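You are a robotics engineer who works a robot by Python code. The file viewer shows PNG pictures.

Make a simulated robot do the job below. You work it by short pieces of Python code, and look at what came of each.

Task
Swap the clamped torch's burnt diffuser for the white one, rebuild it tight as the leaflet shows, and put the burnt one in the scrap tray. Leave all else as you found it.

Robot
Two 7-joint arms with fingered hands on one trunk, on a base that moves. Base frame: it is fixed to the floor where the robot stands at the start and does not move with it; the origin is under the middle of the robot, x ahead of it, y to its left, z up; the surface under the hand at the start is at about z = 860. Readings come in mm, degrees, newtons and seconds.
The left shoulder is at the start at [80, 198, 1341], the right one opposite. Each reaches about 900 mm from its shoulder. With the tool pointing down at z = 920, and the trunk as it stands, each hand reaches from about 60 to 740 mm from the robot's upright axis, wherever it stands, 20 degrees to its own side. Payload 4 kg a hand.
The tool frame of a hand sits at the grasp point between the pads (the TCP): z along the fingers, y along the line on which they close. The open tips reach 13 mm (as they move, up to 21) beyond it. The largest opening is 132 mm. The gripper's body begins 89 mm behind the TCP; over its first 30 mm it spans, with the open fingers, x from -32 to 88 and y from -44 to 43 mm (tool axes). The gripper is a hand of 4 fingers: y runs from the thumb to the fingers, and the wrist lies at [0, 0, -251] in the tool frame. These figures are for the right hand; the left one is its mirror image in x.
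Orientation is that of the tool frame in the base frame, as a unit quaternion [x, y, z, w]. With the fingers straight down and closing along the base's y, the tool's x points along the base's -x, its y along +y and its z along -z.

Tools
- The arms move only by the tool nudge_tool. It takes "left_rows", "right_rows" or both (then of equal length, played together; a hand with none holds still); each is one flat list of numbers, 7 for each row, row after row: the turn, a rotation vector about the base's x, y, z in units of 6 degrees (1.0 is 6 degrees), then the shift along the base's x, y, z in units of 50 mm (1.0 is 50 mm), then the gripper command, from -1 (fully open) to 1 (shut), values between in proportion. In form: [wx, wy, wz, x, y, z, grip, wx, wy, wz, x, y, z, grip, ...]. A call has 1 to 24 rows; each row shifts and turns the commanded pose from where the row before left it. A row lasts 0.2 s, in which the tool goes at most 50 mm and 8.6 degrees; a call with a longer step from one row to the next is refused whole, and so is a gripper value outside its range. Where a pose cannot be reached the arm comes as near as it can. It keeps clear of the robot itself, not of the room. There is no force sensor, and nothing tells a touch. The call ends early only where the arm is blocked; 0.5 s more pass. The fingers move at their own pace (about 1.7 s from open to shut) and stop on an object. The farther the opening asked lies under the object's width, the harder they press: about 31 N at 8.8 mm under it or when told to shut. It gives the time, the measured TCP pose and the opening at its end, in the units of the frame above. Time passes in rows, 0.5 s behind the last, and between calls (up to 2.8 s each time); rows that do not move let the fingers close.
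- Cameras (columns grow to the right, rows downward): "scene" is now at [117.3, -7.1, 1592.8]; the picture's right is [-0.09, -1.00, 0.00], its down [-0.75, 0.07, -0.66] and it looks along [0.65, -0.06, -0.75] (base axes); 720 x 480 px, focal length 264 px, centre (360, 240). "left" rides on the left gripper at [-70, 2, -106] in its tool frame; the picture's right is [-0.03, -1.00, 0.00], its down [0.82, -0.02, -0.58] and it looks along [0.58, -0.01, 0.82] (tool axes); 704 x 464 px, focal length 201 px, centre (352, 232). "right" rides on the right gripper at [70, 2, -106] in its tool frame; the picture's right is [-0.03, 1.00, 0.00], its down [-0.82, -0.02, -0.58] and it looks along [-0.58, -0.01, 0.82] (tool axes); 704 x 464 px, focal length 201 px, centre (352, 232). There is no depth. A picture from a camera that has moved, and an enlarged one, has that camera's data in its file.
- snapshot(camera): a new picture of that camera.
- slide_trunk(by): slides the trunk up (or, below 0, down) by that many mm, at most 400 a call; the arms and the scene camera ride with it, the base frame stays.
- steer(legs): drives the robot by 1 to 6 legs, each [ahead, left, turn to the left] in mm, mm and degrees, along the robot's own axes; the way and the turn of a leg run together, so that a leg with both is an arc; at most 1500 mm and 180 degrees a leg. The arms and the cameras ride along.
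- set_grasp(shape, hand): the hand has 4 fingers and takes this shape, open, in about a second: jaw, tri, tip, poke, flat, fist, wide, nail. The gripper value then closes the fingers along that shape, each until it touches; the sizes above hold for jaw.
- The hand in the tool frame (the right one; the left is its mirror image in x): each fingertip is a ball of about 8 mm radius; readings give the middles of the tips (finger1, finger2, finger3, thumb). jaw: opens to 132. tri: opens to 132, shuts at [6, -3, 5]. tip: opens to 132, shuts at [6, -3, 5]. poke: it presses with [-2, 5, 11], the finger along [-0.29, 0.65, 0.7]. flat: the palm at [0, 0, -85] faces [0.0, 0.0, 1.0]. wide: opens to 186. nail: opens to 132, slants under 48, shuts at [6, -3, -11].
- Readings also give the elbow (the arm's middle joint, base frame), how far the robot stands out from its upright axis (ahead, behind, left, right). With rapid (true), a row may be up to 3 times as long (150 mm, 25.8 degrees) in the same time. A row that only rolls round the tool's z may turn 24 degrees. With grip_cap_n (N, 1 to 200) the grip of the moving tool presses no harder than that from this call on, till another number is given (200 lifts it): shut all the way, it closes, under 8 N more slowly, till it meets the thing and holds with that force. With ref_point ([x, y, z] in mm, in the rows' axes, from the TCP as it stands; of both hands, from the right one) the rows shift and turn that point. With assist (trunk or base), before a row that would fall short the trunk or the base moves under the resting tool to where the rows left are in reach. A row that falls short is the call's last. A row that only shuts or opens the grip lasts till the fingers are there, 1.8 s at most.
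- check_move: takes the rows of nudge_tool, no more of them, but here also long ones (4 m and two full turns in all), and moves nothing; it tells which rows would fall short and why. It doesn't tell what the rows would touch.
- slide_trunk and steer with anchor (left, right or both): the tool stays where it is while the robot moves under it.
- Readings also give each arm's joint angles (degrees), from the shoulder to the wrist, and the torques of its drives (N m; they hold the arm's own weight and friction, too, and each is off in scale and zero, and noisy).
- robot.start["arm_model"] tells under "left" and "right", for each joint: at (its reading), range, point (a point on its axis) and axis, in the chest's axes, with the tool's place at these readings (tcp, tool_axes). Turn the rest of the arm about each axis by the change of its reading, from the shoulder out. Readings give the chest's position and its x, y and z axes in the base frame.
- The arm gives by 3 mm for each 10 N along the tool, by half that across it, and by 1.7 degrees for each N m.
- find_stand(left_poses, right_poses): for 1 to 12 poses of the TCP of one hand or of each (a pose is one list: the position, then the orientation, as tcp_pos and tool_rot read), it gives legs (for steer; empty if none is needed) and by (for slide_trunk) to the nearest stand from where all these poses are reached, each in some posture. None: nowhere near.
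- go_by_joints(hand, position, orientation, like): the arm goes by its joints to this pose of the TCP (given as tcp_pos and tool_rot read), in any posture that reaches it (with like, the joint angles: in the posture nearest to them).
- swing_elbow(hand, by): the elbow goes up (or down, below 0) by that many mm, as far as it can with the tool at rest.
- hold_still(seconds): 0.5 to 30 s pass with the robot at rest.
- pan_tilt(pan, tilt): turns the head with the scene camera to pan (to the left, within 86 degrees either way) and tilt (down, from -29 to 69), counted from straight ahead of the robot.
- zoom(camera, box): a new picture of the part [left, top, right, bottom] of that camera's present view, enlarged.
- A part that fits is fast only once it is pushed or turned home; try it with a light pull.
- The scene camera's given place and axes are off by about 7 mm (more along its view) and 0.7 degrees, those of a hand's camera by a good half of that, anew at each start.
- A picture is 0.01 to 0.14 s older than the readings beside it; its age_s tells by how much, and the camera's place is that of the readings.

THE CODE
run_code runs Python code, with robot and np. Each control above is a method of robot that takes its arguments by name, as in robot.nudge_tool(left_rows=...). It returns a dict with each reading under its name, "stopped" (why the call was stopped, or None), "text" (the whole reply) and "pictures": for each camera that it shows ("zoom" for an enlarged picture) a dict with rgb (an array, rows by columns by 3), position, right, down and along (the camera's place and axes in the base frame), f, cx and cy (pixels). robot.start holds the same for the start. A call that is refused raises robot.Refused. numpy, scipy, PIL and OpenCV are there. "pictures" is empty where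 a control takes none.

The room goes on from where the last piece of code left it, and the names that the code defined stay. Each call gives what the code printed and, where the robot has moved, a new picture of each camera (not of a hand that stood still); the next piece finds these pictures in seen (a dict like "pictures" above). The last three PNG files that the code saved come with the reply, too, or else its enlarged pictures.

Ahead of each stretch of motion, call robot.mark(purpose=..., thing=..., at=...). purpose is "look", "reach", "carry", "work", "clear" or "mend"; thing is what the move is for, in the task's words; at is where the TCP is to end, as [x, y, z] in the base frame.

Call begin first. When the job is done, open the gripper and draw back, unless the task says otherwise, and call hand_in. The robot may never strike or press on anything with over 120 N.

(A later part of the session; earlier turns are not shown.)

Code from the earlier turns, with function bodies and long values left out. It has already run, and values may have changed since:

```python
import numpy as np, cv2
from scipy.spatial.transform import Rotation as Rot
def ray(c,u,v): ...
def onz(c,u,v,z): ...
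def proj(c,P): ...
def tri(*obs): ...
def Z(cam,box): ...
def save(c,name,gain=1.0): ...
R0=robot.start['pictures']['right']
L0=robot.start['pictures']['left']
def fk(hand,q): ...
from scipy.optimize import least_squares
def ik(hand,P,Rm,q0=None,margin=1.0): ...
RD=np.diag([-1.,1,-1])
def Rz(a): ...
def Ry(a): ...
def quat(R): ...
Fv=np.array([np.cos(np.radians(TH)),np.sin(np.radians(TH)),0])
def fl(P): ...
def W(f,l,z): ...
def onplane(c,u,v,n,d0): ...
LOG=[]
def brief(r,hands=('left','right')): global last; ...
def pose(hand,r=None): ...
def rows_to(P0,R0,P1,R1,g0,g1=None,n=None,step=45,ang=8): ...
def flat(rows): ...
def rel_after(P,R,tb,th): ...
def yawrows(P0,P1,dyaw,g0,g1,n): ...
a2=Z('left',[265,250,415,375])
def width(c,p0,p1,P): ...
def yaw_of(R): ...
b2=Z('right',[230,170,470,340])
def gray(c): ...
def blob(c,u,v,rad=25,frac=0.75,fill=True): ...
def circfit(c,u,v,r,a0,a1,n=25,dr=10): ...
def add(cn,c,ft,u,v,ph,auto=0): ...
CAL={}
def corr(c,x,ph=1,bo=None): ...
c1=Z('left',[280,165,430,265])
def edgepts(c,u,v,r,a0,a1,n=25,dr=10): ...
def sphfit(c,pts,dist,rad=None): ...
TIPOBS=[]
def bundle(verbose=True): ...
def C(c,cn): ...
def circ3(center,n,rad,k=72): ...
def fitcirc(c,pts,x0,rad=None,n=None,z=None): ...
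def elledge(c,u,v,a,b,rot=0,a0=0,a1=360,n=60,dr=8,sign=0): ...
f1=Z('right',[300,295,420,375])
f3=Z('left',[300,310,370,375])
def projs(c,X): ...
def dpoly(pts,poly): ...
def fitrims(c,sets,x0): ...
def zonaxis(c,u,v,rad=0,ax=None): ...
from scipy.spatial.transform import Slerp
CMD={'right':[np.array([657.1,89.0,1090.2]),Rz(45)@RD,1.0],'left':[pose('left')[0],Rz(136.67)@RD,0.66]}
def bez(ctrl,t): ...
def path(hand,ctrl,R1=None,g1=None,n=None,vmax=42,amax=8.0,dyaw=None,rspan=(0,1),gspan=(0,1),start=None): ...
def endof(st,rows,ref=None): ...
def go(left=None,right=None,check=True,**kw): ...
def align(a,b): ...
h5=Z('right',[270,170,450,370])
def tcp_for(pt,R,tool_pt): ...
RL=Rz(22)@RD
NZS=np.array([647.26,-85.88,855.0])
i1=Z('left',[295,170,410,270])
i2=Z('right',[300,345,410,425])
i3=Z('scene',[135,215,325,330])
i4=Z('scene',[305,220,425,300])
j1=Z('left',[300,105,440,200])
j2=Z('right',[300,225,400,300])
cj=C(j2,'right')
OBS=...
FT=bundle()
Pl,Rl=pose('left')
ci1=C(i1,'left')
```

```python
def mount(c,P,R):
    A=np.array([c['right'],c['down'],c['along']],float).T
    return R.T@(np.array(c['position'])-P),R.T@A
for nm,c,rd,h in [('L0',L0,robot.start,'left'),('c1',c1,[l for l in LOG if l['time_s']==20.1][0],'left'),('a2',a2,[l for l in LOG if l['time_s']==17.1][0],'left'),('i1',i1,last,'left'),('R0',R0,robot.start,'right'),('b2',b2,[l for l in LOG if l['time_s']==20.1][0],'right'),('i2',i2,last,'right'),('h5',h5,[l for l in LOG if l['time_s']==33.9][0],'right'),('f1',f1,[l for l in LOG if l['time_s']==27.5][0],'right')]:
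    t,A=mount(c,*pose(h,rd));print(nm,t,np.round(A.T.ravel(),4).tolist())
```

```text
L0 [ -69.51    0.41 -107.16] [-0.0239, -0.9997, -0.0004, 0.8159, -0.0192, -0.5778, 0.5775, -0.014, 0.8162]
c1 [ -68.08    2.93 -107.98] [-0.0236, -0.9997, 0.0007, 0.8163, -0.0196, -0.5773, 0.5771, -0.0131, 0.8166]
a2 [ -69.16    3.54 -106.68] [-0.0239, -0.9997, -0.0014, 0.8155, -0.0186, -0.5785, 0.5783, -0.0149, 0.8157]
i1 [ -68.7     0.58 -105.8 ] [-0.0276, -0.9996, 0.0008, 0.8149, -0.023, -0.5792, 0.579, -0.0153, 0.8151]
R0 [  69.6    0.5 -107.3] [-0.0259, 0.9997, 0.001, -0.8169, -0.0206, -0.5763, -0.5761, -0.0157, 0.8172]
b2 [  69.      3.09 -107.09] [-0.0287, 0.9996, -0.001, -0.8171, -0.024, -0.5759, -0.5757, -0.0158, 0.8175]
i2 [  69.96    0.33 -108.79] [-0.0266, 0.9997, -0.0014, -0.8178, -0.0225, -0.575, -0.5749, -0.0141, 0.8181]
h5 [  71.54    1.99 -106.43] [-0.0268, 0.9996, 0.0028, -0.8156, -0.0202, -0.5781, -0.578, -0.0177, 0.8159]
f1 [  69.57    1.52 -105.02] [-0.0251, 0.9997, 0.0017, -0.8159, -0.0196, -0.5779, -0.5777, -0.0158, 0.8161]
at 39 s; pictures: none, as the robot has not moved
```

```python
def orth(A):
    U,_,Vt=np.linalg.svd(np.array(A,float));return U@Vt
MNT={'left':(np.array([-69.5,2,-106.3]),orth(np.array([[-0.0245,-0.9997,0],[0.8157,-0.02,-0.578],[0.578,-0.0143,0.816]]).T)),
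     'right':(np.array([69.8,1.7,-106.5]),orth(np.array([[-0.0266,0.9997,0.0004],[-0.8167,-0.0214,-0.5766],[-0.5765,-0.0158,0.817]]).T))}
def nomtool(c,cn):
    t,A=MNT[cn];return dict(position=t,right=A[:,0],down=A[:,1],along=A[:,2],f=c['f'],cx=c['cx'],cy=c['cy'])
def T(c,cn): return corr(nomtool(c,cn),CAL[cn])       # calibrated camera in its tool frame
def Wc(c,cn,P,R):                                       # calibrated camera in base frame from a given tool pose
    d=T(c,cn);d=dict(d);d['position']=P+R@d['position']
    for k in('right','down','along'): d[k]=R@d[k]
    return d
old=TIPOBS;TIPOBS=[]
rd=[l for l in LOG if l['time_s']==20.1][0]
for (cn,c,X,uv),t in zip(old,rd['right_fingertips']+rd['left_fingertips']):
    TIPOBS.append((cn,nomtool(c,cn),np.array([18*np.sign(t[0]),t[1],5.1]),uv))
for t,uv in zip(last['left_fingertips'],[(190.84,96.64),(209.39,323.48),(508.95,330.17),(550.08,105.91)]):
    TIPOBS.append(('left',nomtool(i1,'left'),np.array([18*np.sign(t[0]),t[1],(t[2]+5.1)/2]),np.array(uv)))
for t,a in zip(last['right_fingertips'],[(452,72,40,130,280),(438,184,33,130,280),(212,184,33,-100,40),(186,75,40,-100,40)]):
    d=np.linalg.norm(np.array(t)-T(h5,'right')['position']);uv,sd=sphfit(h5,edgepts(h5,*a,dr=7),d,8);print(uv,sd)
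    if sd<1.2: TIPOBS.append(('right',nomtool(h5,'right'),np.array([18*np.sign(t[0]),t[1],(t[2]+5.1)/2]),uv[:2]))
import inspect
def bundle(verbose=True):
    fts=sorted({o[2] for o in OBS});cn=['scene','right','left']
    X0=np.array([tri(*[(o[1],o[3],o[4]) for o in OBS if o[2]==f])[0] for f in fts])
    keys=sorted({(o[0],tuple(np.round(o[1]['position'],1))) for o in OBS});K={k:i for i,k in enumerate(keys)}
    n0=21+3*len(fts)
    def res(x,show=False):
        out=[]
        for cname,c,f,u,v,ph in OBS:
            i=cn.index(cname);k=K[(cname,tuple(np.round(c['position'],1)))]
            cc=corr(c,x[6*i:6*i+6]+x[n0+6*k:n0+6*k+6],ph,x[18:21]);j=fts.index(f)
            e=proj(cc,x[21+3*j:24+3*j])-[u,v];out+=list(e/1.0)
            if show and np.linalg.norm(e)>2: print('  ',cname,f,e)
        for cname,c,X,uv in TIPOBS:
            i=cn.index(cname);cc=corr(c,x[6*i:6*i+6]);e=(proj(cc,X)-uv)*((X-cc['position'])@cc['along'])/c['f']
            out+=list(e/0.4)
            if show: print('  tip',cname,e,end='')
        out+=list(x[0:6]/[6,6,10,.6,.6,.6])+list(x[6:12]/[3.5,3.5,6,.4,.4,.4])+list(x[12:18]/[3.5,3.5,6,.4,.4,.4])+list(x[18:21]/[3,3,.3])
        out+=list((x[n0:].reshape(-1,6)/[1,1,1,.1,.1,.1]).ravel())
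        bz=[x[21+3*fts.index(f)+2] for f in ('NL','FL','NR','FR')];out+=list((np.array(bz)-np.mean(bz))/0.1)
        if 'TT' in fts: out+=list((x[21+3*fts.index('TT'):][:2]-x[21+3*fts.index('NZ'):][:2])/0.3)
        return np.array(out)
    s=least_squares(res,np.r_[np.zeros(21),X0.ravel(),np.zeros(6*len(keys))],loss='soft_l1',f_scale=2)
    sd=np.sqrt(np.diag(np.linalg.inv(s.jac.T@s.jac)));res(s.x,verbose);print()
    for i,c in enumerate(cn):
        CAL[c]=s.x[6*i:6*i+6]
        if verbose: print(c,CAL[c],sd[6*i:6*i+6])
    F={f:s.x[21+3*j:24+3*j] for j,f in enumerate(fts)}
    global PN;PN={k:s.x[n0+6*i:n0+6*i+6] for k,i in K.items()}
    if verbose:
        print('base',s.x[18:21],'cost',s.cost)
        for j,f in enumerate(fts): print(f,F[f],sd[21+3*j:24+3*j])
    return F
FT=bundle()
def truetool(c,cn):
    cc=corr(c,CAL[cn]+PN[(cn,tuple(np.round(c['position'],1)))]);t=T(c,cn)
    R=np.array([cc['right'],cc['down'],cc['along']]).T@np.array([t['right'],t['down'],t['along']])
    return cc['position']-R@t['position'],R
Pq,Rq=truetool(i1,'left');print('left true',Pq,'cmd',CMD['left'][0],'read',pose('left')[0],'tip in tool',Rq.T@(FT['TT']-Pq))
Pq2,Rq2=truetool(i2,'right');print('right true',Pq2,'cmd',CMD['right'][0],'read',pose('right')[0])
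for zz in (16,17,18,19): print(onz(T(i1,'left'),354.5,292,zz))
```

```text
[445.12  67.6    8.  ] 0.813652699566003
[433.1  181.95   8.  ] 0.6687854771446567
[216.73 183.12   8.  ] 3.363851500757487
[192.14  67.7    8.  ] 2.4440919619199293
  tip right [-0.37  0.36]  tip right [-0.   -0.19]  tip right [ 0.18 -0.07]  tip right [-0.24  0.38]  tip left [-0.7   0.14]  tip left [-0.59 -0.08]  tip left [ 0.97 -0.  ]  tip left [0.19 0.24]  tip left [0.54 0.05]  tip left [ 0.3  -0.01]  tip left [-0.85 -0.62]  tip left [0.13 0.13]  tip right [1.2  0.13]  tip right [-0.22 -0.27]
scene [-0.72 -5.63 10.94 -0.86  0.54 -0.4 ] [1.98 1.87 2.6  0.14 0.15 0.15]
right [ 3.01 -4.07  7.08  0.04  0.03 -0.36] [0.43 0.35 0.45 0.14 0.15 0.12]
left [-1.65  2.03  1.5   0.35 -0.   -0.07] [0.39 0.38 0.68 0.15 0.15 0.14]
base [0.09 0.82 0.05] cost 27.80488028205498
BL [876.99 -43.65 874.22] [1.78 0.99 1.78]
BR [891.9  -90.32 874.2 ] [1.96 1.11 1.9 ]
DF [876.34 150.05 882.46] [2.4  1.27 2.53]
FL [679.4  145.61 871.21] [0.71 0.8  1.07]
FR [715.77  25.31 871.22] [0.72 0.66 1.07]
HO [956.13 -45.25 874.81] [2.23 1.11 1.89]
NL [606.88 123.87 871.21] [0.67 0.75 1.07]
NR [643.11   3.33 871.2 ] [0.61 0.59 1.06]
NZ [ 656.62   88.75 1064.28] [0.59 0.64 0.66]
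TT [ 656.6    88.72 1063.04] [0.57 0.64 0.67]
left true [ 675.06   95.41 1079.54] cmd [ 674.69   96.34 1078.  ] read [ 675.3   95.9 1080.1] tip in tool [19.68  0.73 16.44]
right true [ 675.98 -126.15 1041.89] cmd [ 675.03 -124.85 1040.  ] read [ 674.7 -125.6 1040.1]
[19.35  0.71 16.  ]
[20.05  0.69 17.  ]
[20.76  0.66 18.  ]
[21.47  0.64 19.  ]
at 39 s; pictures: none, as the robot has not moved
```

```python
AXL=np.array([656.4,89.7,0])
PG=tcp_for(AXL+[0,0,1042.5],RL,[18,0,5])
rows=path('left',[PG+[0,0,15],PG],n=4,g1=0.62)+[[0]*6+[1.0]]
robot.mark(purpose='reach',thing='contact tip of the torch',at=[float(x) for x in PG])
r=go(left=rows)
k1=Z('left',[295,170,410,285]);save(k1,'a.png',2.2)
k2=Z('right',[300,345,410,425]);save(np.rot90(k2['rgb'],2),'b.png',2.2)
k3=Z('scene',[325,235,400,285]);save(k3,'c.png',2.2)
```

```text
t 41.1 stopped None trunk [-837.0, 3.0] base [281.1, -46.6, 20.5]
left [671.8, 96.2, 1046.8] yaw,pitch,roll [22.01 -0.25  0.07] w 2.9 
   tips [[-17.8, 3.6, 4.2], [18.3, 10.9, 3.6], [17.5, -10.4, 4.5], [-17.4, -4.8, 4.0]] 
   q [-31.2, -17.3, 70.4, 64.2, 70.9, -160.5, -166.3] 
   tau [0.96, 11.07, 12.69, 8.32, -0.47, -0.21, -0.1]
   cmd [ 673.09   96.44 1047.5 ] meas-cmd [-1.29 -0.24 -0.7 ] rot err [ 0.16 -0.2   0.01]
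at 41 s; pictures: scene, left, a.png, b.png, c.png
```

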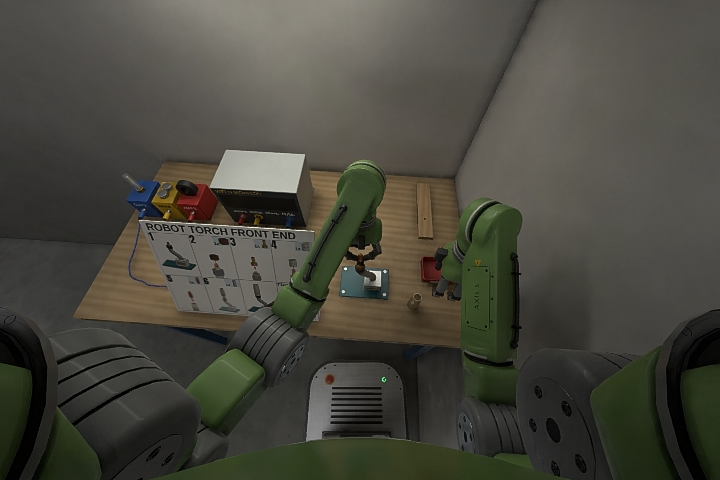

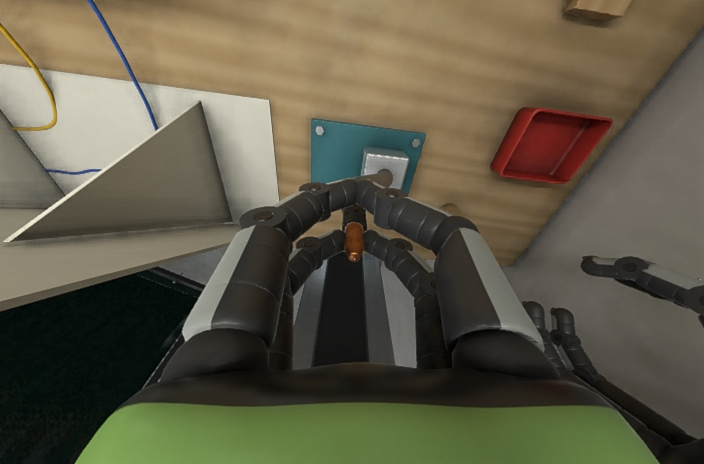

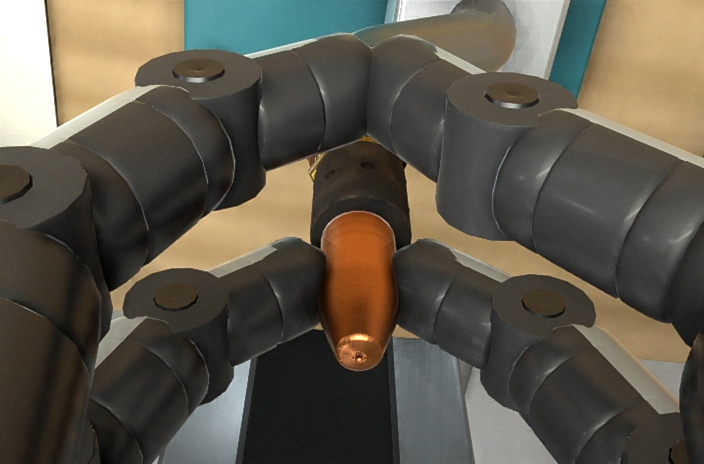

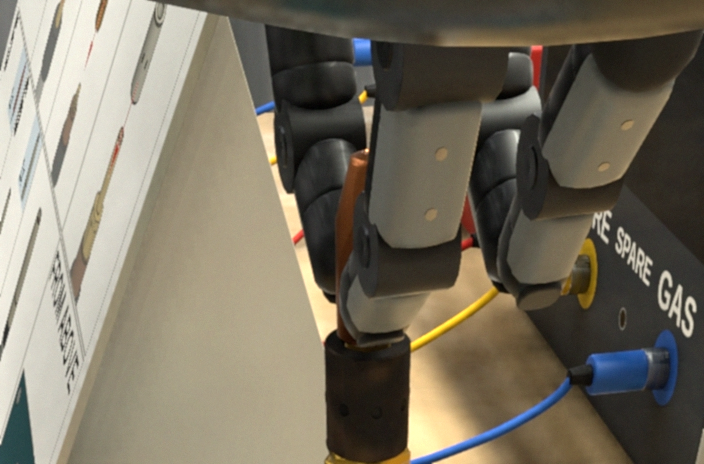

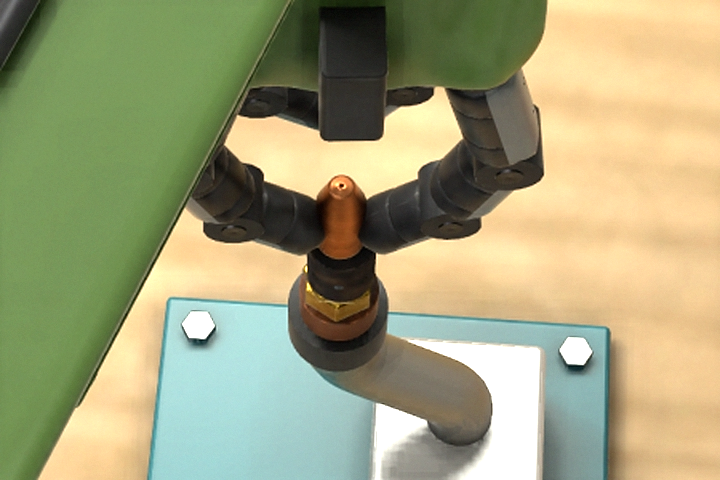

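```python
tk=T(k1,'left')
for zz in (-15,-14,-13,-12): print(onz(tk,358,356,zz),onz(tk,359,211,zz+31)+[7,0,0])
m0=Z('right',[325,315,380,400])
def turn(hand,deg,tool_pt,dz=0,step=8,g=None,first=None,**kw):
    g=CMD[hand][2] if g is None else g
    seq=list(first or []);rest=abs(deg)-sum(seq);n=int(np.ceil(rest/step));seq+=[rest/n]*n
    rows=[[0,0,np.sign(deg)*a/6,0,0,dz*a/abs(deg)/50,g] for a in seq]
    r=None
    for i in range(0,len(rows),24):
        ref=[float(x) for x in CMD[hand][1]@np.array(tool_pt,float)]
        r=go(**{hand:rows[i:i+24]},ref_point=ref,**kw)
        if r is None or r['stopped']: break
    return r
TP=[18.2,0.2,0]
robot.mark(purpose='work',thing='contact tip of the torch',at=[656.4,89.7,1048])
r=turn('left',90,TP,dz=0.3,first=[3,5])
m1=Z('right',[325,315,380,400])
def side(*cs,gain=2.2,name='a.png',crop=(200,504)):
    save(np.hstack([np.rot90(c['rgb'],2)[:,crop[0]:crop[1]] for c in cs]),name,gain)
side(m0,m1)
k4=Z('left',[295,170,410,285]);save(k4,'b.png',2.2)
```

```text
[ 16.29   0.33 -15.  ] [16.99  0.12 16.  ]
[ 17.21   0.29 -14.  ] [17.62  0.09 17.  ]
[ 18.12   0.25 -13.  ] [18.25  0.06 18.  ]
[ 19.03   0.22 -12.  ] [18.88  0.03 19.  ]
t 44.1 stopped None trunk [-837.0, 3.0] base [281.2, -46.6, 20.5]
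left [651.1, 105.2, 1048.6] yaw,pitch,roll [112.02  -0.29  -0.22] w 3.4 
   tips [[-17.8, 3.6, 4.2], [18.3, 10.9, 3.6], [17.5, -10.4, 4.5], [-17.3, -4.9, 2.2]] 
   q [-30.3, -31.6, 89.1, 54.2, 58.0, -145.7, -89.9] 
   tau [2.2, 9.25, 13.28, 7.96, -0.98, -0.93, -0.02]
   cmd [ 649.51  106.76 1047.8 ] meas-cmd [ 1.59 -1.56  0.8 ] rot err [ 0.35 -0.1   0.02]
at 44 s; pictures: scene, left, a.png, b.png
```

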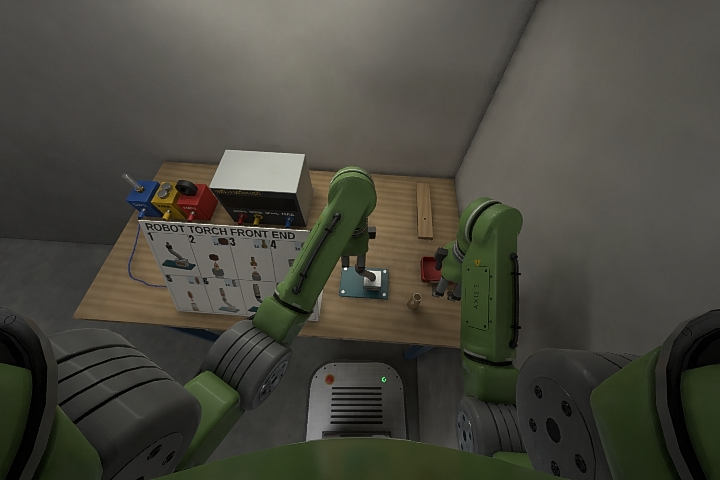

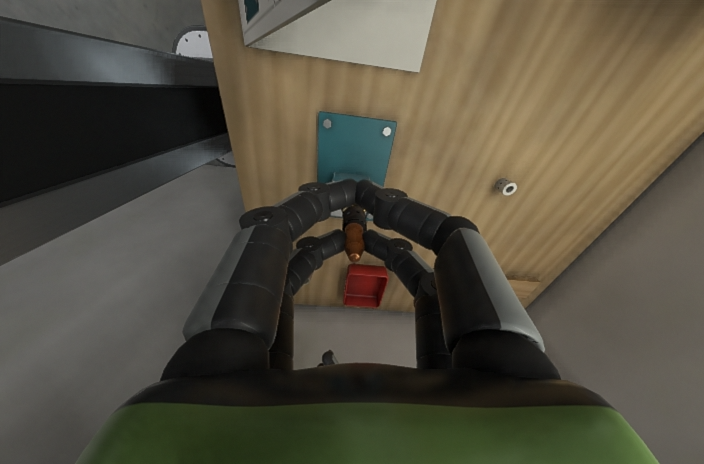

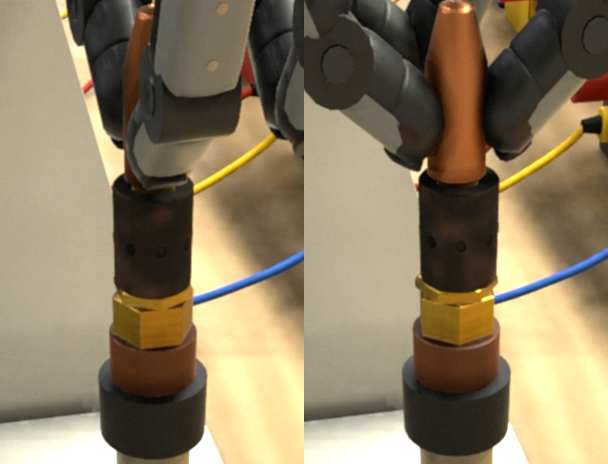

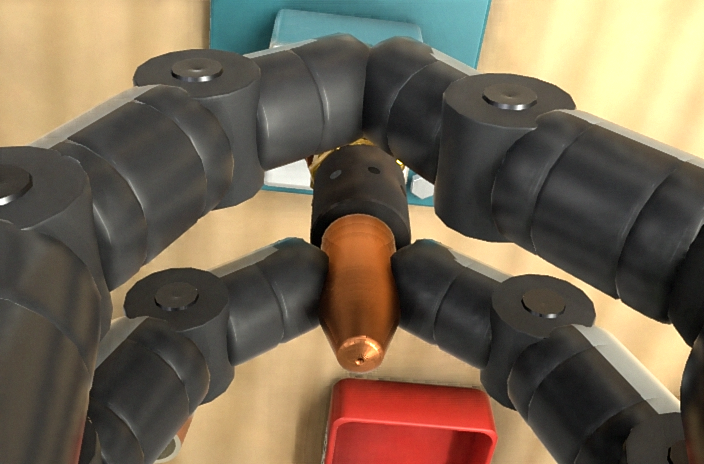

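```python
def cropup(c,box,s=3,rot=2,gain=2.4):
    a=np.rot90(c['rgb'],rot)[box[1]:box[3],box[0]:box[2]]
    return np.clip(cv2.resize(np.ascontiguousarray(a),None,fx=s,fy=s,interpolation=cv2.INTER_CUBIC).astype(float)*gain,0,255)
save(np.hstack([cropup(m0,(285,150,425,464)),cropup(m1,(285,150,425,464))]),'a.png')
print(m0['position'],m1['position'],m0['along'],m1['along'])
k5=Z('scene',[325,235,400,285]);save(np.hstack([cropup(k3,(260,150,420,400),3,0),cropup(k5,(260,150,420,400),3,0)]),'b.png')
```

```text
[ 680.3 -195.6 1148.8] [ 680.7 -197.7 1146.9] [-0.04  0.58 -0.82] [-0.04  0.58 -0.82]
at 44 s; pictures: a.png, b.png
```

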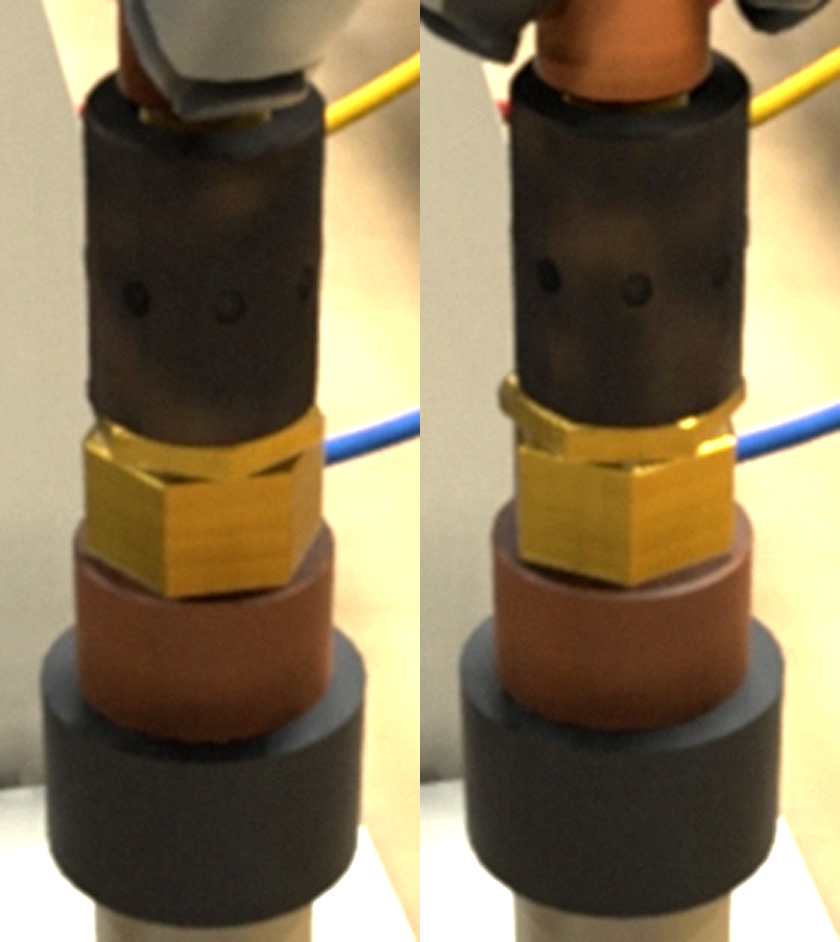

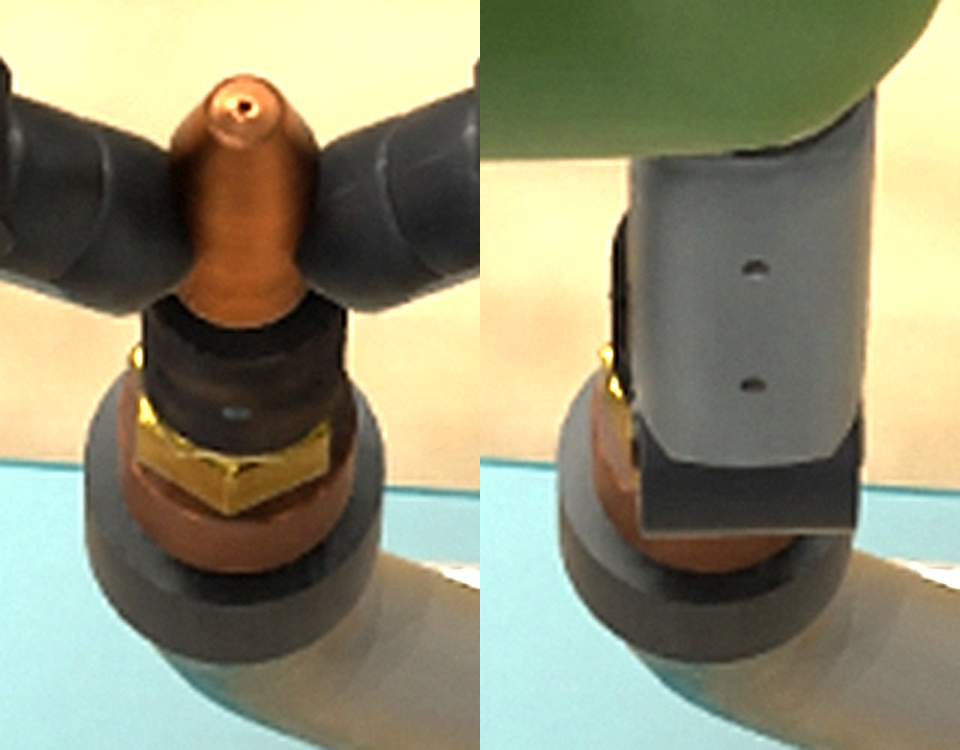

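```python
SCn=C(seen['scene'],'scene')
z=Z('scene',[400,150,520,400]);save(z,'a.png',2.2);zw=z
rr_=robot.snapshot(camera='right')['pictures']['right'];crr=C(rr_,'right')
print('table right edge',fl(onz(crr,0,118,857)),fl(onz(crr,385,0,857)))
cm1=C(m1,'right')
def unrot(u,v): return 704-u,464-v
for nm,(u,v),rad in [('collar bottom',(353,455),14.6),('collar top',(353,398),14.6),('insul top',(353,350),11.5),('hex bottom',(355,345),9.7),('hex top',(355,305),9.7),('diff bottom',(355,292),9.5),('diff top',(355,196),9.5),('tip bottom',(355,183),7),('tip top',(355,2),0)]:
    print(nm,zonaxis(cm1,*unrot(u,v),rad,FT['TT']))
```

```text
table right edge [1030.32 -434.91  857.  ] [ 554.74 -436.52  857.  ]
collar bottom (np.float64(969.8), np.float64(0.26))
collar top (np.float64(985.7), np.float64(0.19))
insul top (np.float64(996.4), np.float64(0.14))
hex bottom (np.float64(996.7), np.float64(0.66))
hex top (np.float64(1006.5), np.float64(0.61))
diff bottom (np.float64(1009.4), np.float64(0.59))
diff top (np.float64(1030.3), np.float64(0.48))
tip bottom (np.float64(1031.9), np.float64(0.46))
tip top (np.float64(1062.7), np.float64(0.29))
at 44 s; pictures: a.png
```

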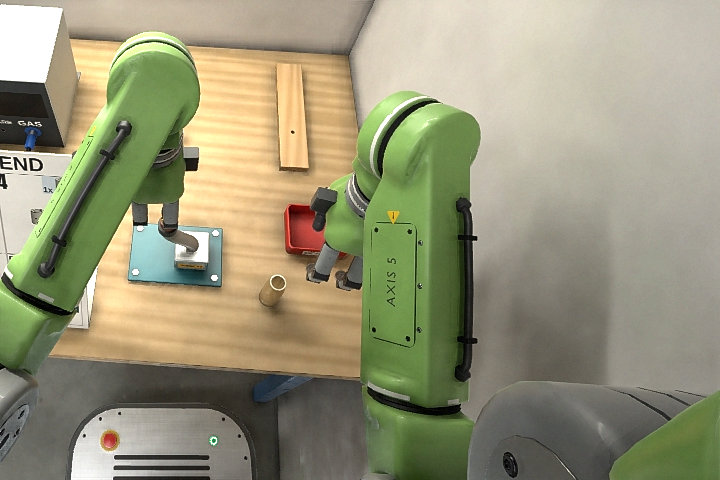

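```python
def Rside(phi,pitch): return Rz(phi)@Ry(-(90-pitch))@RD
RS=Rside(124,12);print(RS[:,2],RS[:,0])
HEX=np.array([656.3,89.3,1001.8])
PS=tcp_for(HEX,RS,[-18,0,4]);print(fl(PS))
def chestframe(rd=None):
    rd=rd or last
    return np.array(rd['chest position']),np.array(rd['chest axes']).T
def simulate(hand,rows,show=True):
    st=CMD[hand];q=np.array(last[hand+'_joint angles']);cp,cA=chestframe()
    for i,rw in enumerate(rows):
        st=endof(st,[rw]);q,e=ik(hand,cA.T@(st[0]-cp),cA.T@st[1],q,margin=-1)
        pts=fk(hand,q)[2]@cA.T+cp
        cam=st[0]+st[1]@np.array([88 if hand=='right' else -88,0,-100])
        if show: print(i,'tcp',np.round(fl(st[0])),'wrist',np.round(fl(pts[5])),'elbow',np.round(fl(pts[3])),'J3',np.round(fl(pts[2])),'cam',np.round(fl(cam)),'q',np.round(q),round(e,1))
rr=path('right',[W(660,-215,1030),PS-RS[:,2]*30,PS],R1=RS,g1=0.25,n=14,rspan=(0,0.985))
print(np.linalg.norm(np.array(rr)[:,:3],axis=1).max()*6)
simulate('right',rr)
print(robot.check_move(right_rows=flat(rr))['text'])
```

```text
[-0.55  0.81 -0.21] [ 0.12 -0.17 -0.98]
[ 658.03 -101.19  985.02]
6.801533601288579
0 tcp [ 618. -299. 1039.] wrist [ 619. -309. 1291.] elbow [ 324. -313. 1202.] J3 [ 210. -315. 1331.] cam [ 602. -390. 1136.] q [  4. -57.  86.  84. 121. 150. -50.] 0.0
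1 tcp [ 624. -286. 1037.] wrist [ 627. -320. 1287.] elbow [ 332. -312. 1199.] J3 [ 215. -310. 1324.] cam [ 612. -386. 1125.] q [  6. -54.  85.  82. 126. 151. -52.] 0.0
2 tcp [ 631. -270. 1035.] wrist [ 637. -331. 1278.] elbow [ 342. -312. 1194.] J3 [ 221. -305. 1316.] cam [ 623. -379. 1110.] q [  8. -50.  83.  80. 132. 152. -54.] 0.0
3 tcp [ 637. -253. 1031.] wrist [ 648. -342. 1266.] elbow [ 352. -313. 1188.] J3 [ 229. -301. 1308.] cam [ 634. -371. 1094.] q [ 10. -46.  80.  78. 139. 152. -56.] 0.0
4 tcp [ 643. -237. 1027.] wrist [ 659. -351. 1251.] elbow [ 362. -314. 1181.] J3 [ 238. -299. 1299.] cam [ 644. -361. 1077.] q [ 12. -42.  77.  75. 145. 152. -57.] 0.0
5 tcp [ 648. -220. 1023.] wrist [ 670. -358. 1232.] elbow [ 371. -316. 1174.] J3 [ 247. -298. 1292.] cam [ 654. -349. 1058.] q [ 13. -38.  73.  73. 153. 151. -58.] 0.0
6 tcp [ 652. -204. 1018.] wrist [ 681. -363. 1210.] elbow [ 380. -317. 1167.] J3 [ 257. -299. 1285.] cam [ 663. -335. 1039.] q [ 13. -34.  69.  70. 160. 150. -58.] 0.0
7 tcp [ 656. -187. 1013.] wrist [ 691. -366. 1186.] elbow [ 390. -319. 1146.] J3 [ 276. -301. 1273.] cam [ 671. -319. 1018.] q [ 14. -27.  57.  74. 165. 152. -60.] 0.0
8 tcp [ 658. -170. 1008.] wrist [ 702. -366. 1159.] elbow [ 404. -321. 1098.] J3 [ 337. -311. 1256.] cam [ 679. -301.  998.] q [ 13.  -5.  16.  97. 165. 162. -64.] 0.0
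9 tcp [ 660. -153. 1002.] wrist [ 718. -365. 1139.] elbow [ 417. -322. 1094.] J3 [ 359. -314. 1256.] cam [ 685. -282.  977.] q [ 13.   3.   5.  97. 165. 165. -70.] 18.7
10 tcp [ 661. -137.  996.] wrist [ 737. -368. 1118.] elbow [ 432. -324. 1121.] J3 [ 328. -310. 1257.] cam [ 690. -260.  957.] q [ 13.  -8.  33.  70. 165. 165. -79.] 45.0
11 tcp [ 661. -120.  991.] wrist [ 754. -372. 1088.] elbow [ 457. -328. 1152.] J3 [ 323. -309. 1258.] cam [ 694. -237.  937.] q [ 13. -10.  50.  45. 165. 165. -91.] 67.2
12 tcp [ 659. -106.  986.] wrist [ 766. -373. 1060.] elbow [ 484. -332. 1176.] J3 [ 334. -311. 1256.] cam [ 695. -218.  923.] q [  13.   -6.   55.   25.  165.  165. -101.] 81.3
13 tcp [ 658. -101.  985.] wrist [ 768. -371. 1056.] elbow [ 488. -332. 1178.] J3 [ 337. -311. 1256.] cam [ 694. -212.  920.] q [  13.   -5.   55.   23.  165.  165. -102.] 85.1
right hand would fall short: row 2, 3, 4, 5, 6, 7, 8, 9, 10, 11, 12, 13 (row 2: the arm would meet the robot's body; short by 5.0 mm and 2.0 degrees; another posture of the arm reaches the last pose; with assist the robot looks for a place from which the rows are in reach)
right fingertips at the last pose, as now bent (base frame): [[634.0, 68.0, 967.0], [629.0, 74.0, 1003.0], [681.0, 107.0, 1003.0], [685.0, 102.0, 968.0]]
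at 44 s; pictures: scene
```

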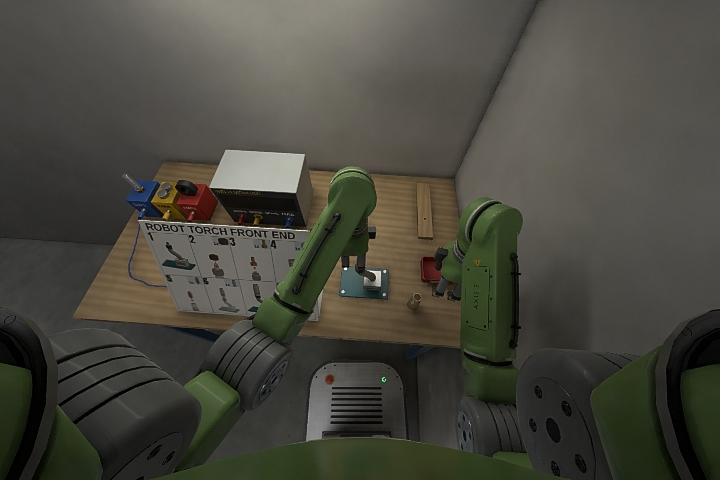

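```python
cp,cA=chestframe()
def ikw(hand,P,R,q0,margin=3): return ik(hand,cA.T@(P-cp),cA.T@R,q0,margin)
def fkw(hand,q):
    p,R,pts=fk(hand,q);return cA@p+cp,cA@R,pts@cA.T+cp
q0=np.array(last['right_joint angles'])
for phi in (105,115,124):
  for pitch in (5,15):
    for roll in (0,180):
        R_=Rside(phi,pitch)@Rz(roll);P_=tcp_for(HEX,R_,[-18 if roll==0 else 18,0,4])
        best=None
        for j7 in (-120,0,120):
            q,e=ikw('right',P_,R_,[5,-10,20,60,130,-110,j7])
            if best is None or e<best[1]: best=(q,e)
        pts=fkw('right',best[0])[2]
        print(phi,pitch,roll,np.round(best[0]),round(best[1],1),'wrist',np.round(fl(pts[5])),'elbow',np.round(fl(pts[3])))
```

```text
105 5 0 [  12.  -15.   21.   73.  123. -117. -152.] 0.0 wrist [ 652. -350. 1006.] elbow [ 361. -314. 1098.]
105 5 180 [  12.  -18.   28.   68.  123. -117.   26.] 0.0 wrist [ 652. -350. 1006.] elbow [ 363. -314. 1105.]
105 15 0 [  11.  -19.   25.   81.  113. -116. -145.] 0.0 wrist [ 652. -345. 1051.] elbow [ 351. -313. 1101.]
105 15 180 [  11.  -23.   33.   75.  113. -115.   33.] 0.0 wrist [ 652. -345. 1051.] elbow [ 352. -313. 1110.]
115 5 0 [  10.   -7.   20.   65.  129. -130. -146.] 0.0 wrist [ 696. -347. 1006.] elbow [ 406. -318. 1102.]
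115 5 180 [  10.  -10.   28.   59.  128. -130.   32.] 0.0 wrist [ 696. -347. 1006.] elbow [ 408. -318. 1110.]
115 15 0 [  10.  -11.   25.   73.  120. -129. -141.] 0.0 wrist [ 696. -342. 1051.] elbow [ 394. -316. 1104.]
115 15 180 [  10.  -15.   34.   66.  119. -128.   37.] 0.0 wrist [ 695. -342. 1051.] elbow [ 396. -317. 1114.]
124 5 0 [   8.    1.   19.   56.  135. -142. -141.] 0.0 wrist [ 735. -337. 1006.] elbow [ 447. -319. 1111.]
124 5 180 [   8.   -2.   28.   49.  134. -141.   37.] 0.0 wrist [ 735. -337. 1006.] elbow [ 451. -319. 1121.]
124 15 0 [   8.   -4.   24.   64.  126. -140. -136.] 0.0 wrist [ 734. -333. 1051.] elbow [ 433. -317. 1112.]
124 15 180 [   8.   -0.   17.   70.  127. -141.   45.] 0.0 wrist [ 734. -333. 1051.] elbow [ 432. -317. 1105.]
at 44 s; pictures: none, as the robot has not moved
```

```python
HP=np.array([[sx*28,sy*y,z] for sx in(-1,1) for sy in(-1,1) for y,z in((35,13),(52,-10),(60,-40),(48,-85),(46,-138))]+[[x,y,z] for x in(52,88) for y in(-25,25) for z in(-89,-123)]+[[-80,y,z] for y in(-12,12) for z in(-140,-195)],float)
def clear(P,R,pts):
    X=P+HP@R.T;F=np.array([fl(x) for x in X])
    wall=min(F[:,1].min(),fl(pts[5])[1]-62,fl(pts[3])[1]-65,fl(pts[2])[1]-65)+436
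    dt=np.linalg.norm(X[:,:2]-HEX[:2],axis=1).min()
    dn=np.sqrt(np.maximum(np.linalg.norm(X[:,:2]-NZS[:2],axis=1)-15,0)**2+np.maximum(X[:,2]-940,0)**2).min()
    return 'wall %d torch %d nozzle %d zmin %d'%(wall,dt,dn,X[:,2].min())
def simq(qa,qb,n=10):
    Pa=fkw('right',qa)[0];Pb=fkw('right',qb)[0]
    for t in np.linspace(0,1,n+1):
        q=qa+(qb-qa)*t;P,R,pts=fkw('right',q);u=(Pb-Pa)/np.linalg.norm(Pb-Pa);s=np.clip((P-Pa)@u,0,np.linalg.norm(Pb-Pa))
        print(round(t,1),'tcp',np.round(fl(P)),'wrist',np.round(fl(pts[5])),'dev',round(np.linalg.norm(P-Pa-s*u)),clear(P,R,pts))
qA=np.array([-2,-28,55,62,155,85,-40.]);qB=np.array([5,-12,35,62,112,-85,-120.])
for q in(qA,qB):
    P,R,pts=fkw('right',q);print(fl(P),'z',fl(R[:,2]),'x',fl(R[:,0]),'wrist',fl(pts[5]),'elbow',fl(pts[3]))
print('start->A');simq(q0,qA,6);print('A->B');simq(qA,qB)
```

```text
[ 757.35 -266.22  861.23] z [ 0.3   0.03 -0.95] x [ 0.36 -0.93  0.08] wrist [ 682.26 -273.79 1101.03] elbow [ 379.74 -309.28 1141.91]
[ 794.64  -76.58 1039.42] z [ 0.32  0.95 -0.07] x [-0.62  0.15 -0.77] wrist [ 715.31 -314.53 1056.63] elbow [ 414.33 -313.02 1118.72]
start->A
0.0 tcp [ 614. -308. 1042.] wrist [ 613. -308. 1293.] dev 0 wall 36 torch 138 nozzle 88 zmin 1028
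0.2 tcp [ 632. -312. 1008.] wrist [ 626. -303. 1259.] dev 13 wall 37 torch 132 nozzle 53 zmin 993
0.3 tcp [ 654. -312.  975.] wrist [ 639. -298. 1226.] dev 21 wall 39 torch 126 nozzle 26 zmin 958
0.5 tcp [ 678. -307.  944.] wrist [ 651. -292. 1193.] dev 23 wall 43 torch 121 nozzle 21 zmin 925
0.7 tcp [ 704. -297.  914.] wrist [ 662. -286. 1162.] dev 19 wall 49 torch 114 nozzle 26 zmin 893
0.8 tcp [ 731. -283.  886.] wrist [ 673. -280. 1131.] dev 12 wall 48 torch 108 nozzle 45 zmin 863
1.0 tcp [ 757. -266.  861.] wrist [ 682. -274. 1101.] dev 0 wall 48 torch 102 nozzle 63 zmin 836
A->B
0.0 tcp [ 757. -266.  861.] wrist [ 682. -274. 1101.] dev 0 wall 48 torch 102 nozzle 63 zmin 836
0.1 tcp [ 818. -303.  884.] wrist [ 686. -278. 1096.] dev 74 wall 50 torch 123 nozzle 88 zmin 849
0.2 tcp [ 870. -325.  922.] wrist [ 689. -281. 1091.] dev 140 wall 51 torch 153 nozzle 86 zmin 885
0.3 tcp [ 912. -328.  971.] wrist [ 692. -285. 1086.] dev 192 wall 52 torch 187 nozzle 107 zmin 939
0.4 tcp [ 939. -312. 1021.] wrist [ 696. -289. 1082.] dev 224 wall 53 torch 220 nozzle 133 zmin 977
0.5 tcp [ 950. -279. 1064.] wrist [ 699. -293. 1077.] dev 233 wall 54 torch 207 nozzle 166 zmin 1000
0.6 tcp [ 945. -234. 1095.] wrist [ 702. -297. 1073.] dev 218 wall 55 torch 170 nozzle 199 zmin 1024
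0.7 tcp [ 924. -184. 1109.] wrist [ 706. -302. 1069.] dev 182 wall 56 torch 137 nozzle 213 zmin 1037
0.8 tcp [ 890. -136. 1103.] wrist [ 709. -306. 1064.] dev 130 wall 57 torch 101 nozzle 197 zmin 1031
0.9 tcp [ 846.  -98. 1079.] wrist [ 712. -310. 1060.] dev 68 wall 57 torch 76 nozzle 160 zmin 1001
1.0 tcp [ 795.  -77. 1039.] wrist [ 715. -315. 1057.] dev 0 wall 57 torch 60 nozzle 120 zmin 961
at 44 s; pictures: none, as the robot has not moved
```

```python
def qwrist(w,q3,qprev):
    def f(x):
        q=np.r_[x,q3];return np.r_[fkw('right',q)[2][5]-w,(x-qprev[:4])*0.01]
    return np.r_[least_squares(f,qprev[:4]).x,q3]
qA=qwrist(W(690,-280,1200),[152,70,-65.],q0)
qB=qwrist(W(725,-325,1150),[95,-70,-105.],qA)
for q in(qA,qB):
    P,R,pts=fkw('right',q);print(np.round(q),fl(P),'z',fl(R[:,2]),'x',fl(R[:,0]),'wrist',fl(pts[5]),'elbow',fl(pts[3]))
print('start->A');simq(q0,qA,6);print('A->B');simq(qA,qB)
qF,e=ikw('right',PS,RS,[8,-4,24,64,128,-140,-137]);print(qF,e)
```

```text
[ -1. -36.  75.  61. 152.  70. -65.] [ 856.17 -296.63 1012.08] z [ 0.66 -0.07 -0.75] x [ 0.58 -0.58  0.57] wrist [ 690. -280. 1200.] elbow [ 384.71 -309.47 1180.53]
[   7.  -25.   68.   50.   95.  -70. -105.] [ 861.41 -119.2  1102.61] z [ 0.54  0.82 -0.19] x [-0.67  0.29 -0.68] wrist [ 725. -325. 1150.] elbow [ 418.65 -315.01 1172.43]
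start->A
0.0 tcp [ 614. -308. 1042.] wrist [ 613. -308. 1293.] dev 0 wall 36 torch 138 nozzle 88 zmin 1028
0.2 tcp [ 646. -323. 1026.] wrist [ 626. -304. 1276.] dev 20 wall 31 torch 135 nozzle 72 zmin 1008
0.3 tcp [ 684. -331. 1015.] wrist [ 639. -300. 1260.] dev 32 wall 25 torch 133 nozzle 77 zmin 992
0.5 tcp [ 726. -332. 1007.] wrist [ 652. -295. 1244.] dev 36 wall 27 torch 133 nozzle 99 zmin 980
0.7 tcp [ 770. -326. 1003.] wrist [ 665. -291. 1229.] dev 32 wall 37 torch 133 nozzle 127 zmin 972
0.8 tcp [ 814. -313. 1005.] wrist [ 678. -285. 1214.] dev 19 wall 49 torch 134 nozzle 157 zmin 970
1.0 tcp [ 856. -297. 1012.] wrist [ 690. -280. 1200.] dev 0 wall 48 torch 136 nozzle 160 zmin 974
A->B
0.0 tcp [ 856. -297. 1012.] wrist [ 690. -280. 1200.] dev 0 wall 48 torch 136 nozzle 160 zmin 974
0.1 tcp [ 894. -328. 1048.] wrist [ 694. -284. 1195.] dev 61 wall 50 torch 168 nozzle 176 zmin 1012
0.2 tcp [ 923. -343. 1092.] wrist [ 698. -288. 1190.] dev 114 wall 41 torch 201 nozzle 187 zmin 1059
0.3 tcp [ 943. -342. 1136.] wrist [ 701. -293. 1184.] dev 157 wall 37 torch 234 nozzle 205 zmin 1084
0.4 tcp [ 955. -325. 1175.] wrist [ 705. -297. 1179.] dev 185 wall 50 torch 233 nozzle 230 zmin 1104
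0.5 tcp [ 958. -294. 1203.] wrist [ 709. -301. 1174.] dev 196 wall 55 torch 210 nozzle 257 zmin 1121
0.6 tcp [ 954. -253. 1215.] wrist [ 712. -306. 1169.] dev 187 wall 56 torch 185 nozzle 283 zmin 1138
0.7 tcp [ 941. -210. 1211.] wrist [ 715. -311. 1164.] dev 159 wall 57 torch 160 nozzle 283 zmin 1139
0.8 tcp [ 921. -169. 1189.] wrist [ 719. -315. 1160.] dev 116 wall 57 torch 134 nozzle 263 zmin 1119
0.9 tcp [ 894. -137. 1151.] wrist [ 722. -320. 1155.] dev 61 wall 53 torch 115 nozzle 221 zmin 1085
1.0 tcp [ 861. -119. 1103.] wrist [ 725. -325. 1150.] dev 0 wall 49 torch 104 nozzle 179 zmin 1041
[   8.02   -2.29   23.05   61.94  128.78 -140.48 -137.82] 1.5845905842465725e-06
at 44 s; pictures: none, as the robot has not moved
```

```python
from scipy.interpolate import CubicSpline, PchipInterpolator
from scipy.spatial.transform import RotationSpline
def keypath(hand,keys,g1=None,vmax=42,amax=8.0,n=None,start=None,gspan=(0,1)):
    P0,R0,g0=start or CMD[hand];g1=g0 if g1 is None else g1
    Ps=np.array([P0]+[k[0] for k in keys],float);Rs=Rot.from_matrix(np.array([R0]+[k[1] for k in keys]))
    seg=[max(np.linalg.norm(Ps[i+1]-Ps[i])/vmax,np.degrees((Rs[i+1]*Rs[i].inv()).magnitude())/amax) for i in range(len(keys))]
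    t=np.r_[0,np.cumsum(seg)];cs=CubicSpline(t,Ps,bc_type='natural');rs=RotationSpline(t,Rs)
    def build(n):
        w=np.minimum(1,np.minimum(np.arange(n)+0.7,n-np.arange(n)-0.4)/2.0);u=np.r_[0,np.cumsum(w)]/w.sum();u[-1]=1
        X=cs(u*t[-1]);Q=rs(u*t[-1]);ug=np.clip((u-gspan[0])/(gspan[1]-gspan[0]),0,1)
        return [list((Q[i+1]*Q[i].inv()).as_rotvec(degrees=True)/6)+list((X[i+1]-X[i])/50)+[g0+(g1-g0)*ug[i+1]] for i in range(n)]
    if n: return build(n)
    for n in range(1,80):
        rows=build(n);A=np.array(rows)
        if np.linalg.norm(A[:,3:6],axis=1).max()*50<=vmax+4 and np.linalg.norm(A[:,:3],axis=1).max()*6<=amax+0.4: return rows
def sim2(rows,st,q,hand='right'):
    for i,rw in enumerate(rows):
        st=endof(st,[rw]);q,e=ikw(hand,st[0],st[1],q,margin=0);pts=fkw(hand,q)[2]
        print(i,'tcp',np.round(fl(st[0])),'wrist',np.round(fl(pts[5])),'q',np.round(q),round(e,1),clear(st[0],st[1],pts))
    return st,q
PA,RA,_=fkw('right',qA);RA=orth(RA)
Rm=Slerp([0,1],Rot.from_matrix(np.array([CMD['right'][1],RA])))(0.4).as_matrix()
seg1=keypath('right',[(W(715,-288,1030),Rm),(PA,RA)])
st,q=sim2(seg1,CMD['right'],q0);print(robot.check_move(right_rows=flat(seg1))['text'][:300])
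qB=qwrist(W(720,-318,1160),[108,-55,-108.],qA);simq(q,qB,8)
PB,RB,_=fkw('right',qB);RB=orth(RB)
back=-np.r_[RS[:2,2],0]/np.linalg.norm(RS[:2,2])
RC_=Rside(108,38);PC=tcp_for(HEX+back*62+Fv*22+[0,0,12],RC_,[-18,0,4])
RD_=Rside(120,22);PD=tcp_for(HEX+back*24,RD_,[-18,0,4])
seg3=keypath('right',[(PC,RC_),(PD,RD_),(PS,RS)],start=[PB,RB,0.3])
st,q=sim2(seg3,[PB,RB,0.3],qB)
```

```text
0 tcp [ 625. -303. 1039.] wrist [ 619. -299. 1290.] q [  2. -56.  85.  84. 119. 148. -49.] 0.0 wall 43 torch 128 nozzle 84 zmin 1024
1 tcp [ 648. -298. 1037.] wrist [ 627. -285. 1287.] q [ -1. -51.  82.  84. 120. 143. -48.] 0.0 wall 44 torch 114 nozzle 79 zmin 1019
2 tcp [ 675. -293. 1034.] wrist [ 636. -270. 1282.] q [ -4. -47.  79.  83. 122. 136. -49.] 0.0 wall 39 torch 101 nozzle 78 zmin 1013
3 tcp [ 701. -289. 1031.] wrist [ 644. -260. 1274.] q [ -6. -43.  76.  82. 124. 129. -49.] 0.0 wall 37 torch 92 nozzle 85 zmin 1007
4 tcp [ 728. -287. 1029.] wrist [ 650. -253. 1265.] q [ -7. -40.  72.  82. 127. 121. -50.] 0.0 wall 37 torch 88 nozzle 97 zmin 1001
5 tcp [ 753. -287. 1026.] wrist [ 657. -251. 1255.] q [ -7. -37.  69.  81. 130. 113. -52.] 0.0 wall 38 torch 88 nozzle 110 zmin 995
6 tcp [ 779. -288. 1022.] wrist [ 664. -253. 1243.] q [ -6. -35.  66.  81. 134. 105. -55.] 0.0 wall 40 torch 94 nozzle 127 zmin 989
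7 tcp [ 804. -290. 1019.] wrist [ 671. -259. 1230.] q [ -5. -32.  63.  80. 138.  96. -58.] 0.0 wall 43 torch 103 nozzle 144 zmin 984
8 tcp [ 829. -293. 1016.] wrist [ 679. -267. 1216.] q [ -3. -30.  60.  79. 143.  87. -63.] 0.0 wall 46 torch 117 nozzle 165 zmin 979
9 tcp [ 849. -296. 1013.] wrist [ 687. -276. 1204.] q [ -2. -28.  58.  77. 148.  80. -67.] 0.0 wall 49 torch 131 nozzle 161 zmin 975
10 tcp [ 856. -297. 1012.] wrist [ 690. -280. 1200.] q [ -1. -27.  57.  77. 150.  78. -69.] 0.0 wall 50 torch 136 nozzle 160 zmin 974
every row is in reach
right fingertips at the last pose, as now bent (base frame): [[914.0, -85.0, 1008.0], [888.0, -71.0, 988.0], [902.0, -15.0, 1010.0], [929.0, -29.0, 1030.0]]
0.0 tcp [ 856. -297. 1012.] wrist [ 690. -280. 1200.] dev 0 wall 50 torch 137 nozzle 160 zmin 974
0.1 tcp [ 897. -332. 1053.] wrist [ 695. -284. 1195.] dev 67 wall 46 torch 172 nozzle 178 zmin 1017
0.2 tcp [ 928. -349. 1103.] wrist [ 700. -289. 1190.] dev 120 wall 37 torch 210 nozzle 192 zmin 1068
0.4 tcp [ 948. -345. 1154.] wrist [ 704. -293. 1185.] dev 154 wall 34 torch 241 nozzle 216 zmin 1093
0.5 tcp [ 958. -320. 1196.] wrist [ 708. -298. 1179.] dev 165 wall 54 torch 229 nozzle 247 zmin 1116
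0.6 tcp [ 957. -280. 1224.] wrist [ 712. -303. 1174.] dev 152 wall 56 torch 201 nozzle 278 zmin 1139
0.8 tcp [ 946. -230. 1231.] wrist [ 715. -308. 1170.] dev 116 wall 57 torch 171 nozzle 298 zmin 1150
0.9 tcp [ 924. -180. 1217.] wrist [ 718. -313. 1165.] dev 63 wall 58 torch 138 nozzle 280 zmin 1138
1.0 tcp [ 892. -136. 1184.] wrist [ 720. -318. 1160.] dev 0 wall 56 torch 114 nozzle 237 zmin 1103
0 tcp [ 888. -139. 1178.] wrist [ 720. -325. 1157.] q [   7.  -27.   69.   52.  109.  -58. -109.] 0.0 wall 48 torch 116 nozzle 230 zmin 1097
1 tcp [ 876. -146. 1166.] wrist [ 720. -342. 1151.] q [   9.  -26.   68.   51.  110.  -66. -110.] 0.0 wall 31 torch 121 nozzle 212 zmin 1084
2 tcp [ 863. -153. 1152.] wrist [ 721. -361. 1149.] q [  12.  -25.   67.   51.  110.  -74. -111.] 0.0 wall 13 torch 125 nozzle 195 zmin 1071
3 tcp [ 849. -160. 1137.] wrist [ 722. -377. 1151.] q [  14.  -25.   67.   50.  109.  -82. -111.] 0.0 wall -2 torch 134 nozzle 183 zmin 1059
4 tcp [ 836. -167. 1123.] wrist [ 724. -389. 1156.] q [  16.  -24.   67.   50.  108.  -90. -112.] 0.0 wall -15 torch 130 nozzle 174 zmin 1049
5 tcp [ 822. -173. 1110.] wrist [ 725. -398. 1163.] q [  18.  -23.   68.   50.  106.  -97. -113.] 0.0 wall -24 torch 126 nozzle 164 zmin 1041
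6 tcp [ 809. -178. 1096.] wrist [ 725. -403. 1170.] q [  18.  -23.   69.   50.  104. -103. -115.] 0.0 wall -28 torch 119 nozzle 154 zmin 1036
7 tcp [ 796. -182. 1083.] wrist [ 724. -404. 1178.] q [  18.  -24.   69.   51.  102. -108. -117.] 0.0 wall -29 torch 115 nozzle 145 zmin 1032
8 tcp [ 783. -186. 1070.] wrist [ 723. -401. 1185.] q [  18.  -24.   70.   52.   99. -112. -119.] 0.0 wall -27 torch 112 nozzle 138 zmin 1029
9 tcp [ 770. -188. 1058.] wrist [ 720. -397. 1189.] q [  17.  -25.   70.   54.   97. -115. -121.] 0.0 wall -22 torch 103 nozzle 132 zmin 1021
10 tcp [ 758. -189. 1047.] wrist [ 716. -390. 1192.] q [  17.  -27.   71.   55.   95. -118. -124.] 0.0 wall -16 torch 93 nozzle 126 zmin 1012
11 tcp [ 745. -188. 1036.] wrist [ 713. -383. 1191.] q [  16.  -28.   70.   57.   93. -120. -126.] 0.0 wall -9 torch 85 nozzle 120 zmin 1003
12 tcp [ 733. -185. 1026.] wrist [ 709. -377. 1188.] q [  15.  -29.   70.   58.   92. -122. -129.] 0.0 wall -2 torch 75 nozzle 110 zmin 995
13 tcp [ 721. -181. 1017.] wrist [ 706. -371. 1181.] q [  14.  -29.   69.   59.   93. -123. -132.] 0.0 wall 2 torch 64 nozzle 97 zmin 986
14 tcp [ 709. -175. 1009.] wrist [ 704. -367. 1171.] q [  13.  -30.   68.   58.   94. -125. -135.] 0.0 wall 6 torch 55 nozzle 87 zmin 979
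15 tcp [ 697. -167. 1002.] wrist [ 705. -365. 1156.] q [  13.  -29.   67.   56.   97. -127. -138.] 0.0 wall 8 torch 47 nozzle 77 zmin 971
16 tcp [ 686. -156.  996.] wrist [ 708. -363. 1137.] q [  13.  -27.   65.   53.  101. -129. -141.] 0.0 wall 10 torch 40 nozzle 69 zmin 965
17 tcp [ 676. -144.  991.] wrist [ 714. -360. 1113.] q [  12.  -25.   63.   49.  107. -131. -143.] 0.0 wall 13 torch 36 nozzle 61 zmin 957
18 tcp [ 668. -131.  987.] wrist [ 721. -355. 1088.] q [  11.  -21.   60.   44.  112. -133. -145.] 0.0 wall 18 torch 35 nozzle 56 zmin 942
19 tcp [ 662. -117.  986.] wrist [ 727. -347. 1064.] q [  10.  -17.   57.   40.  117. -135. -147.] 0.0 wall 27 torch 35 nozzle 59 zmin 929
20 tcp [ 659. -106.  985.] wrist [ 732. -339. 1045.] q [   9.  -14.   53.   36.  121. -135. -149.] 0.0 wall 35 torch 35 nozzle 64 zmin 920
21 tcp [ 658. -101.  985.] wrist [ 735. -335. 1037.] q [   8.  -12.   52.   34.  123. -136. -150.] 0.0 wall 39 torch 35 nozzle 64 zmin 917
at 44 s; pictures: scene
```

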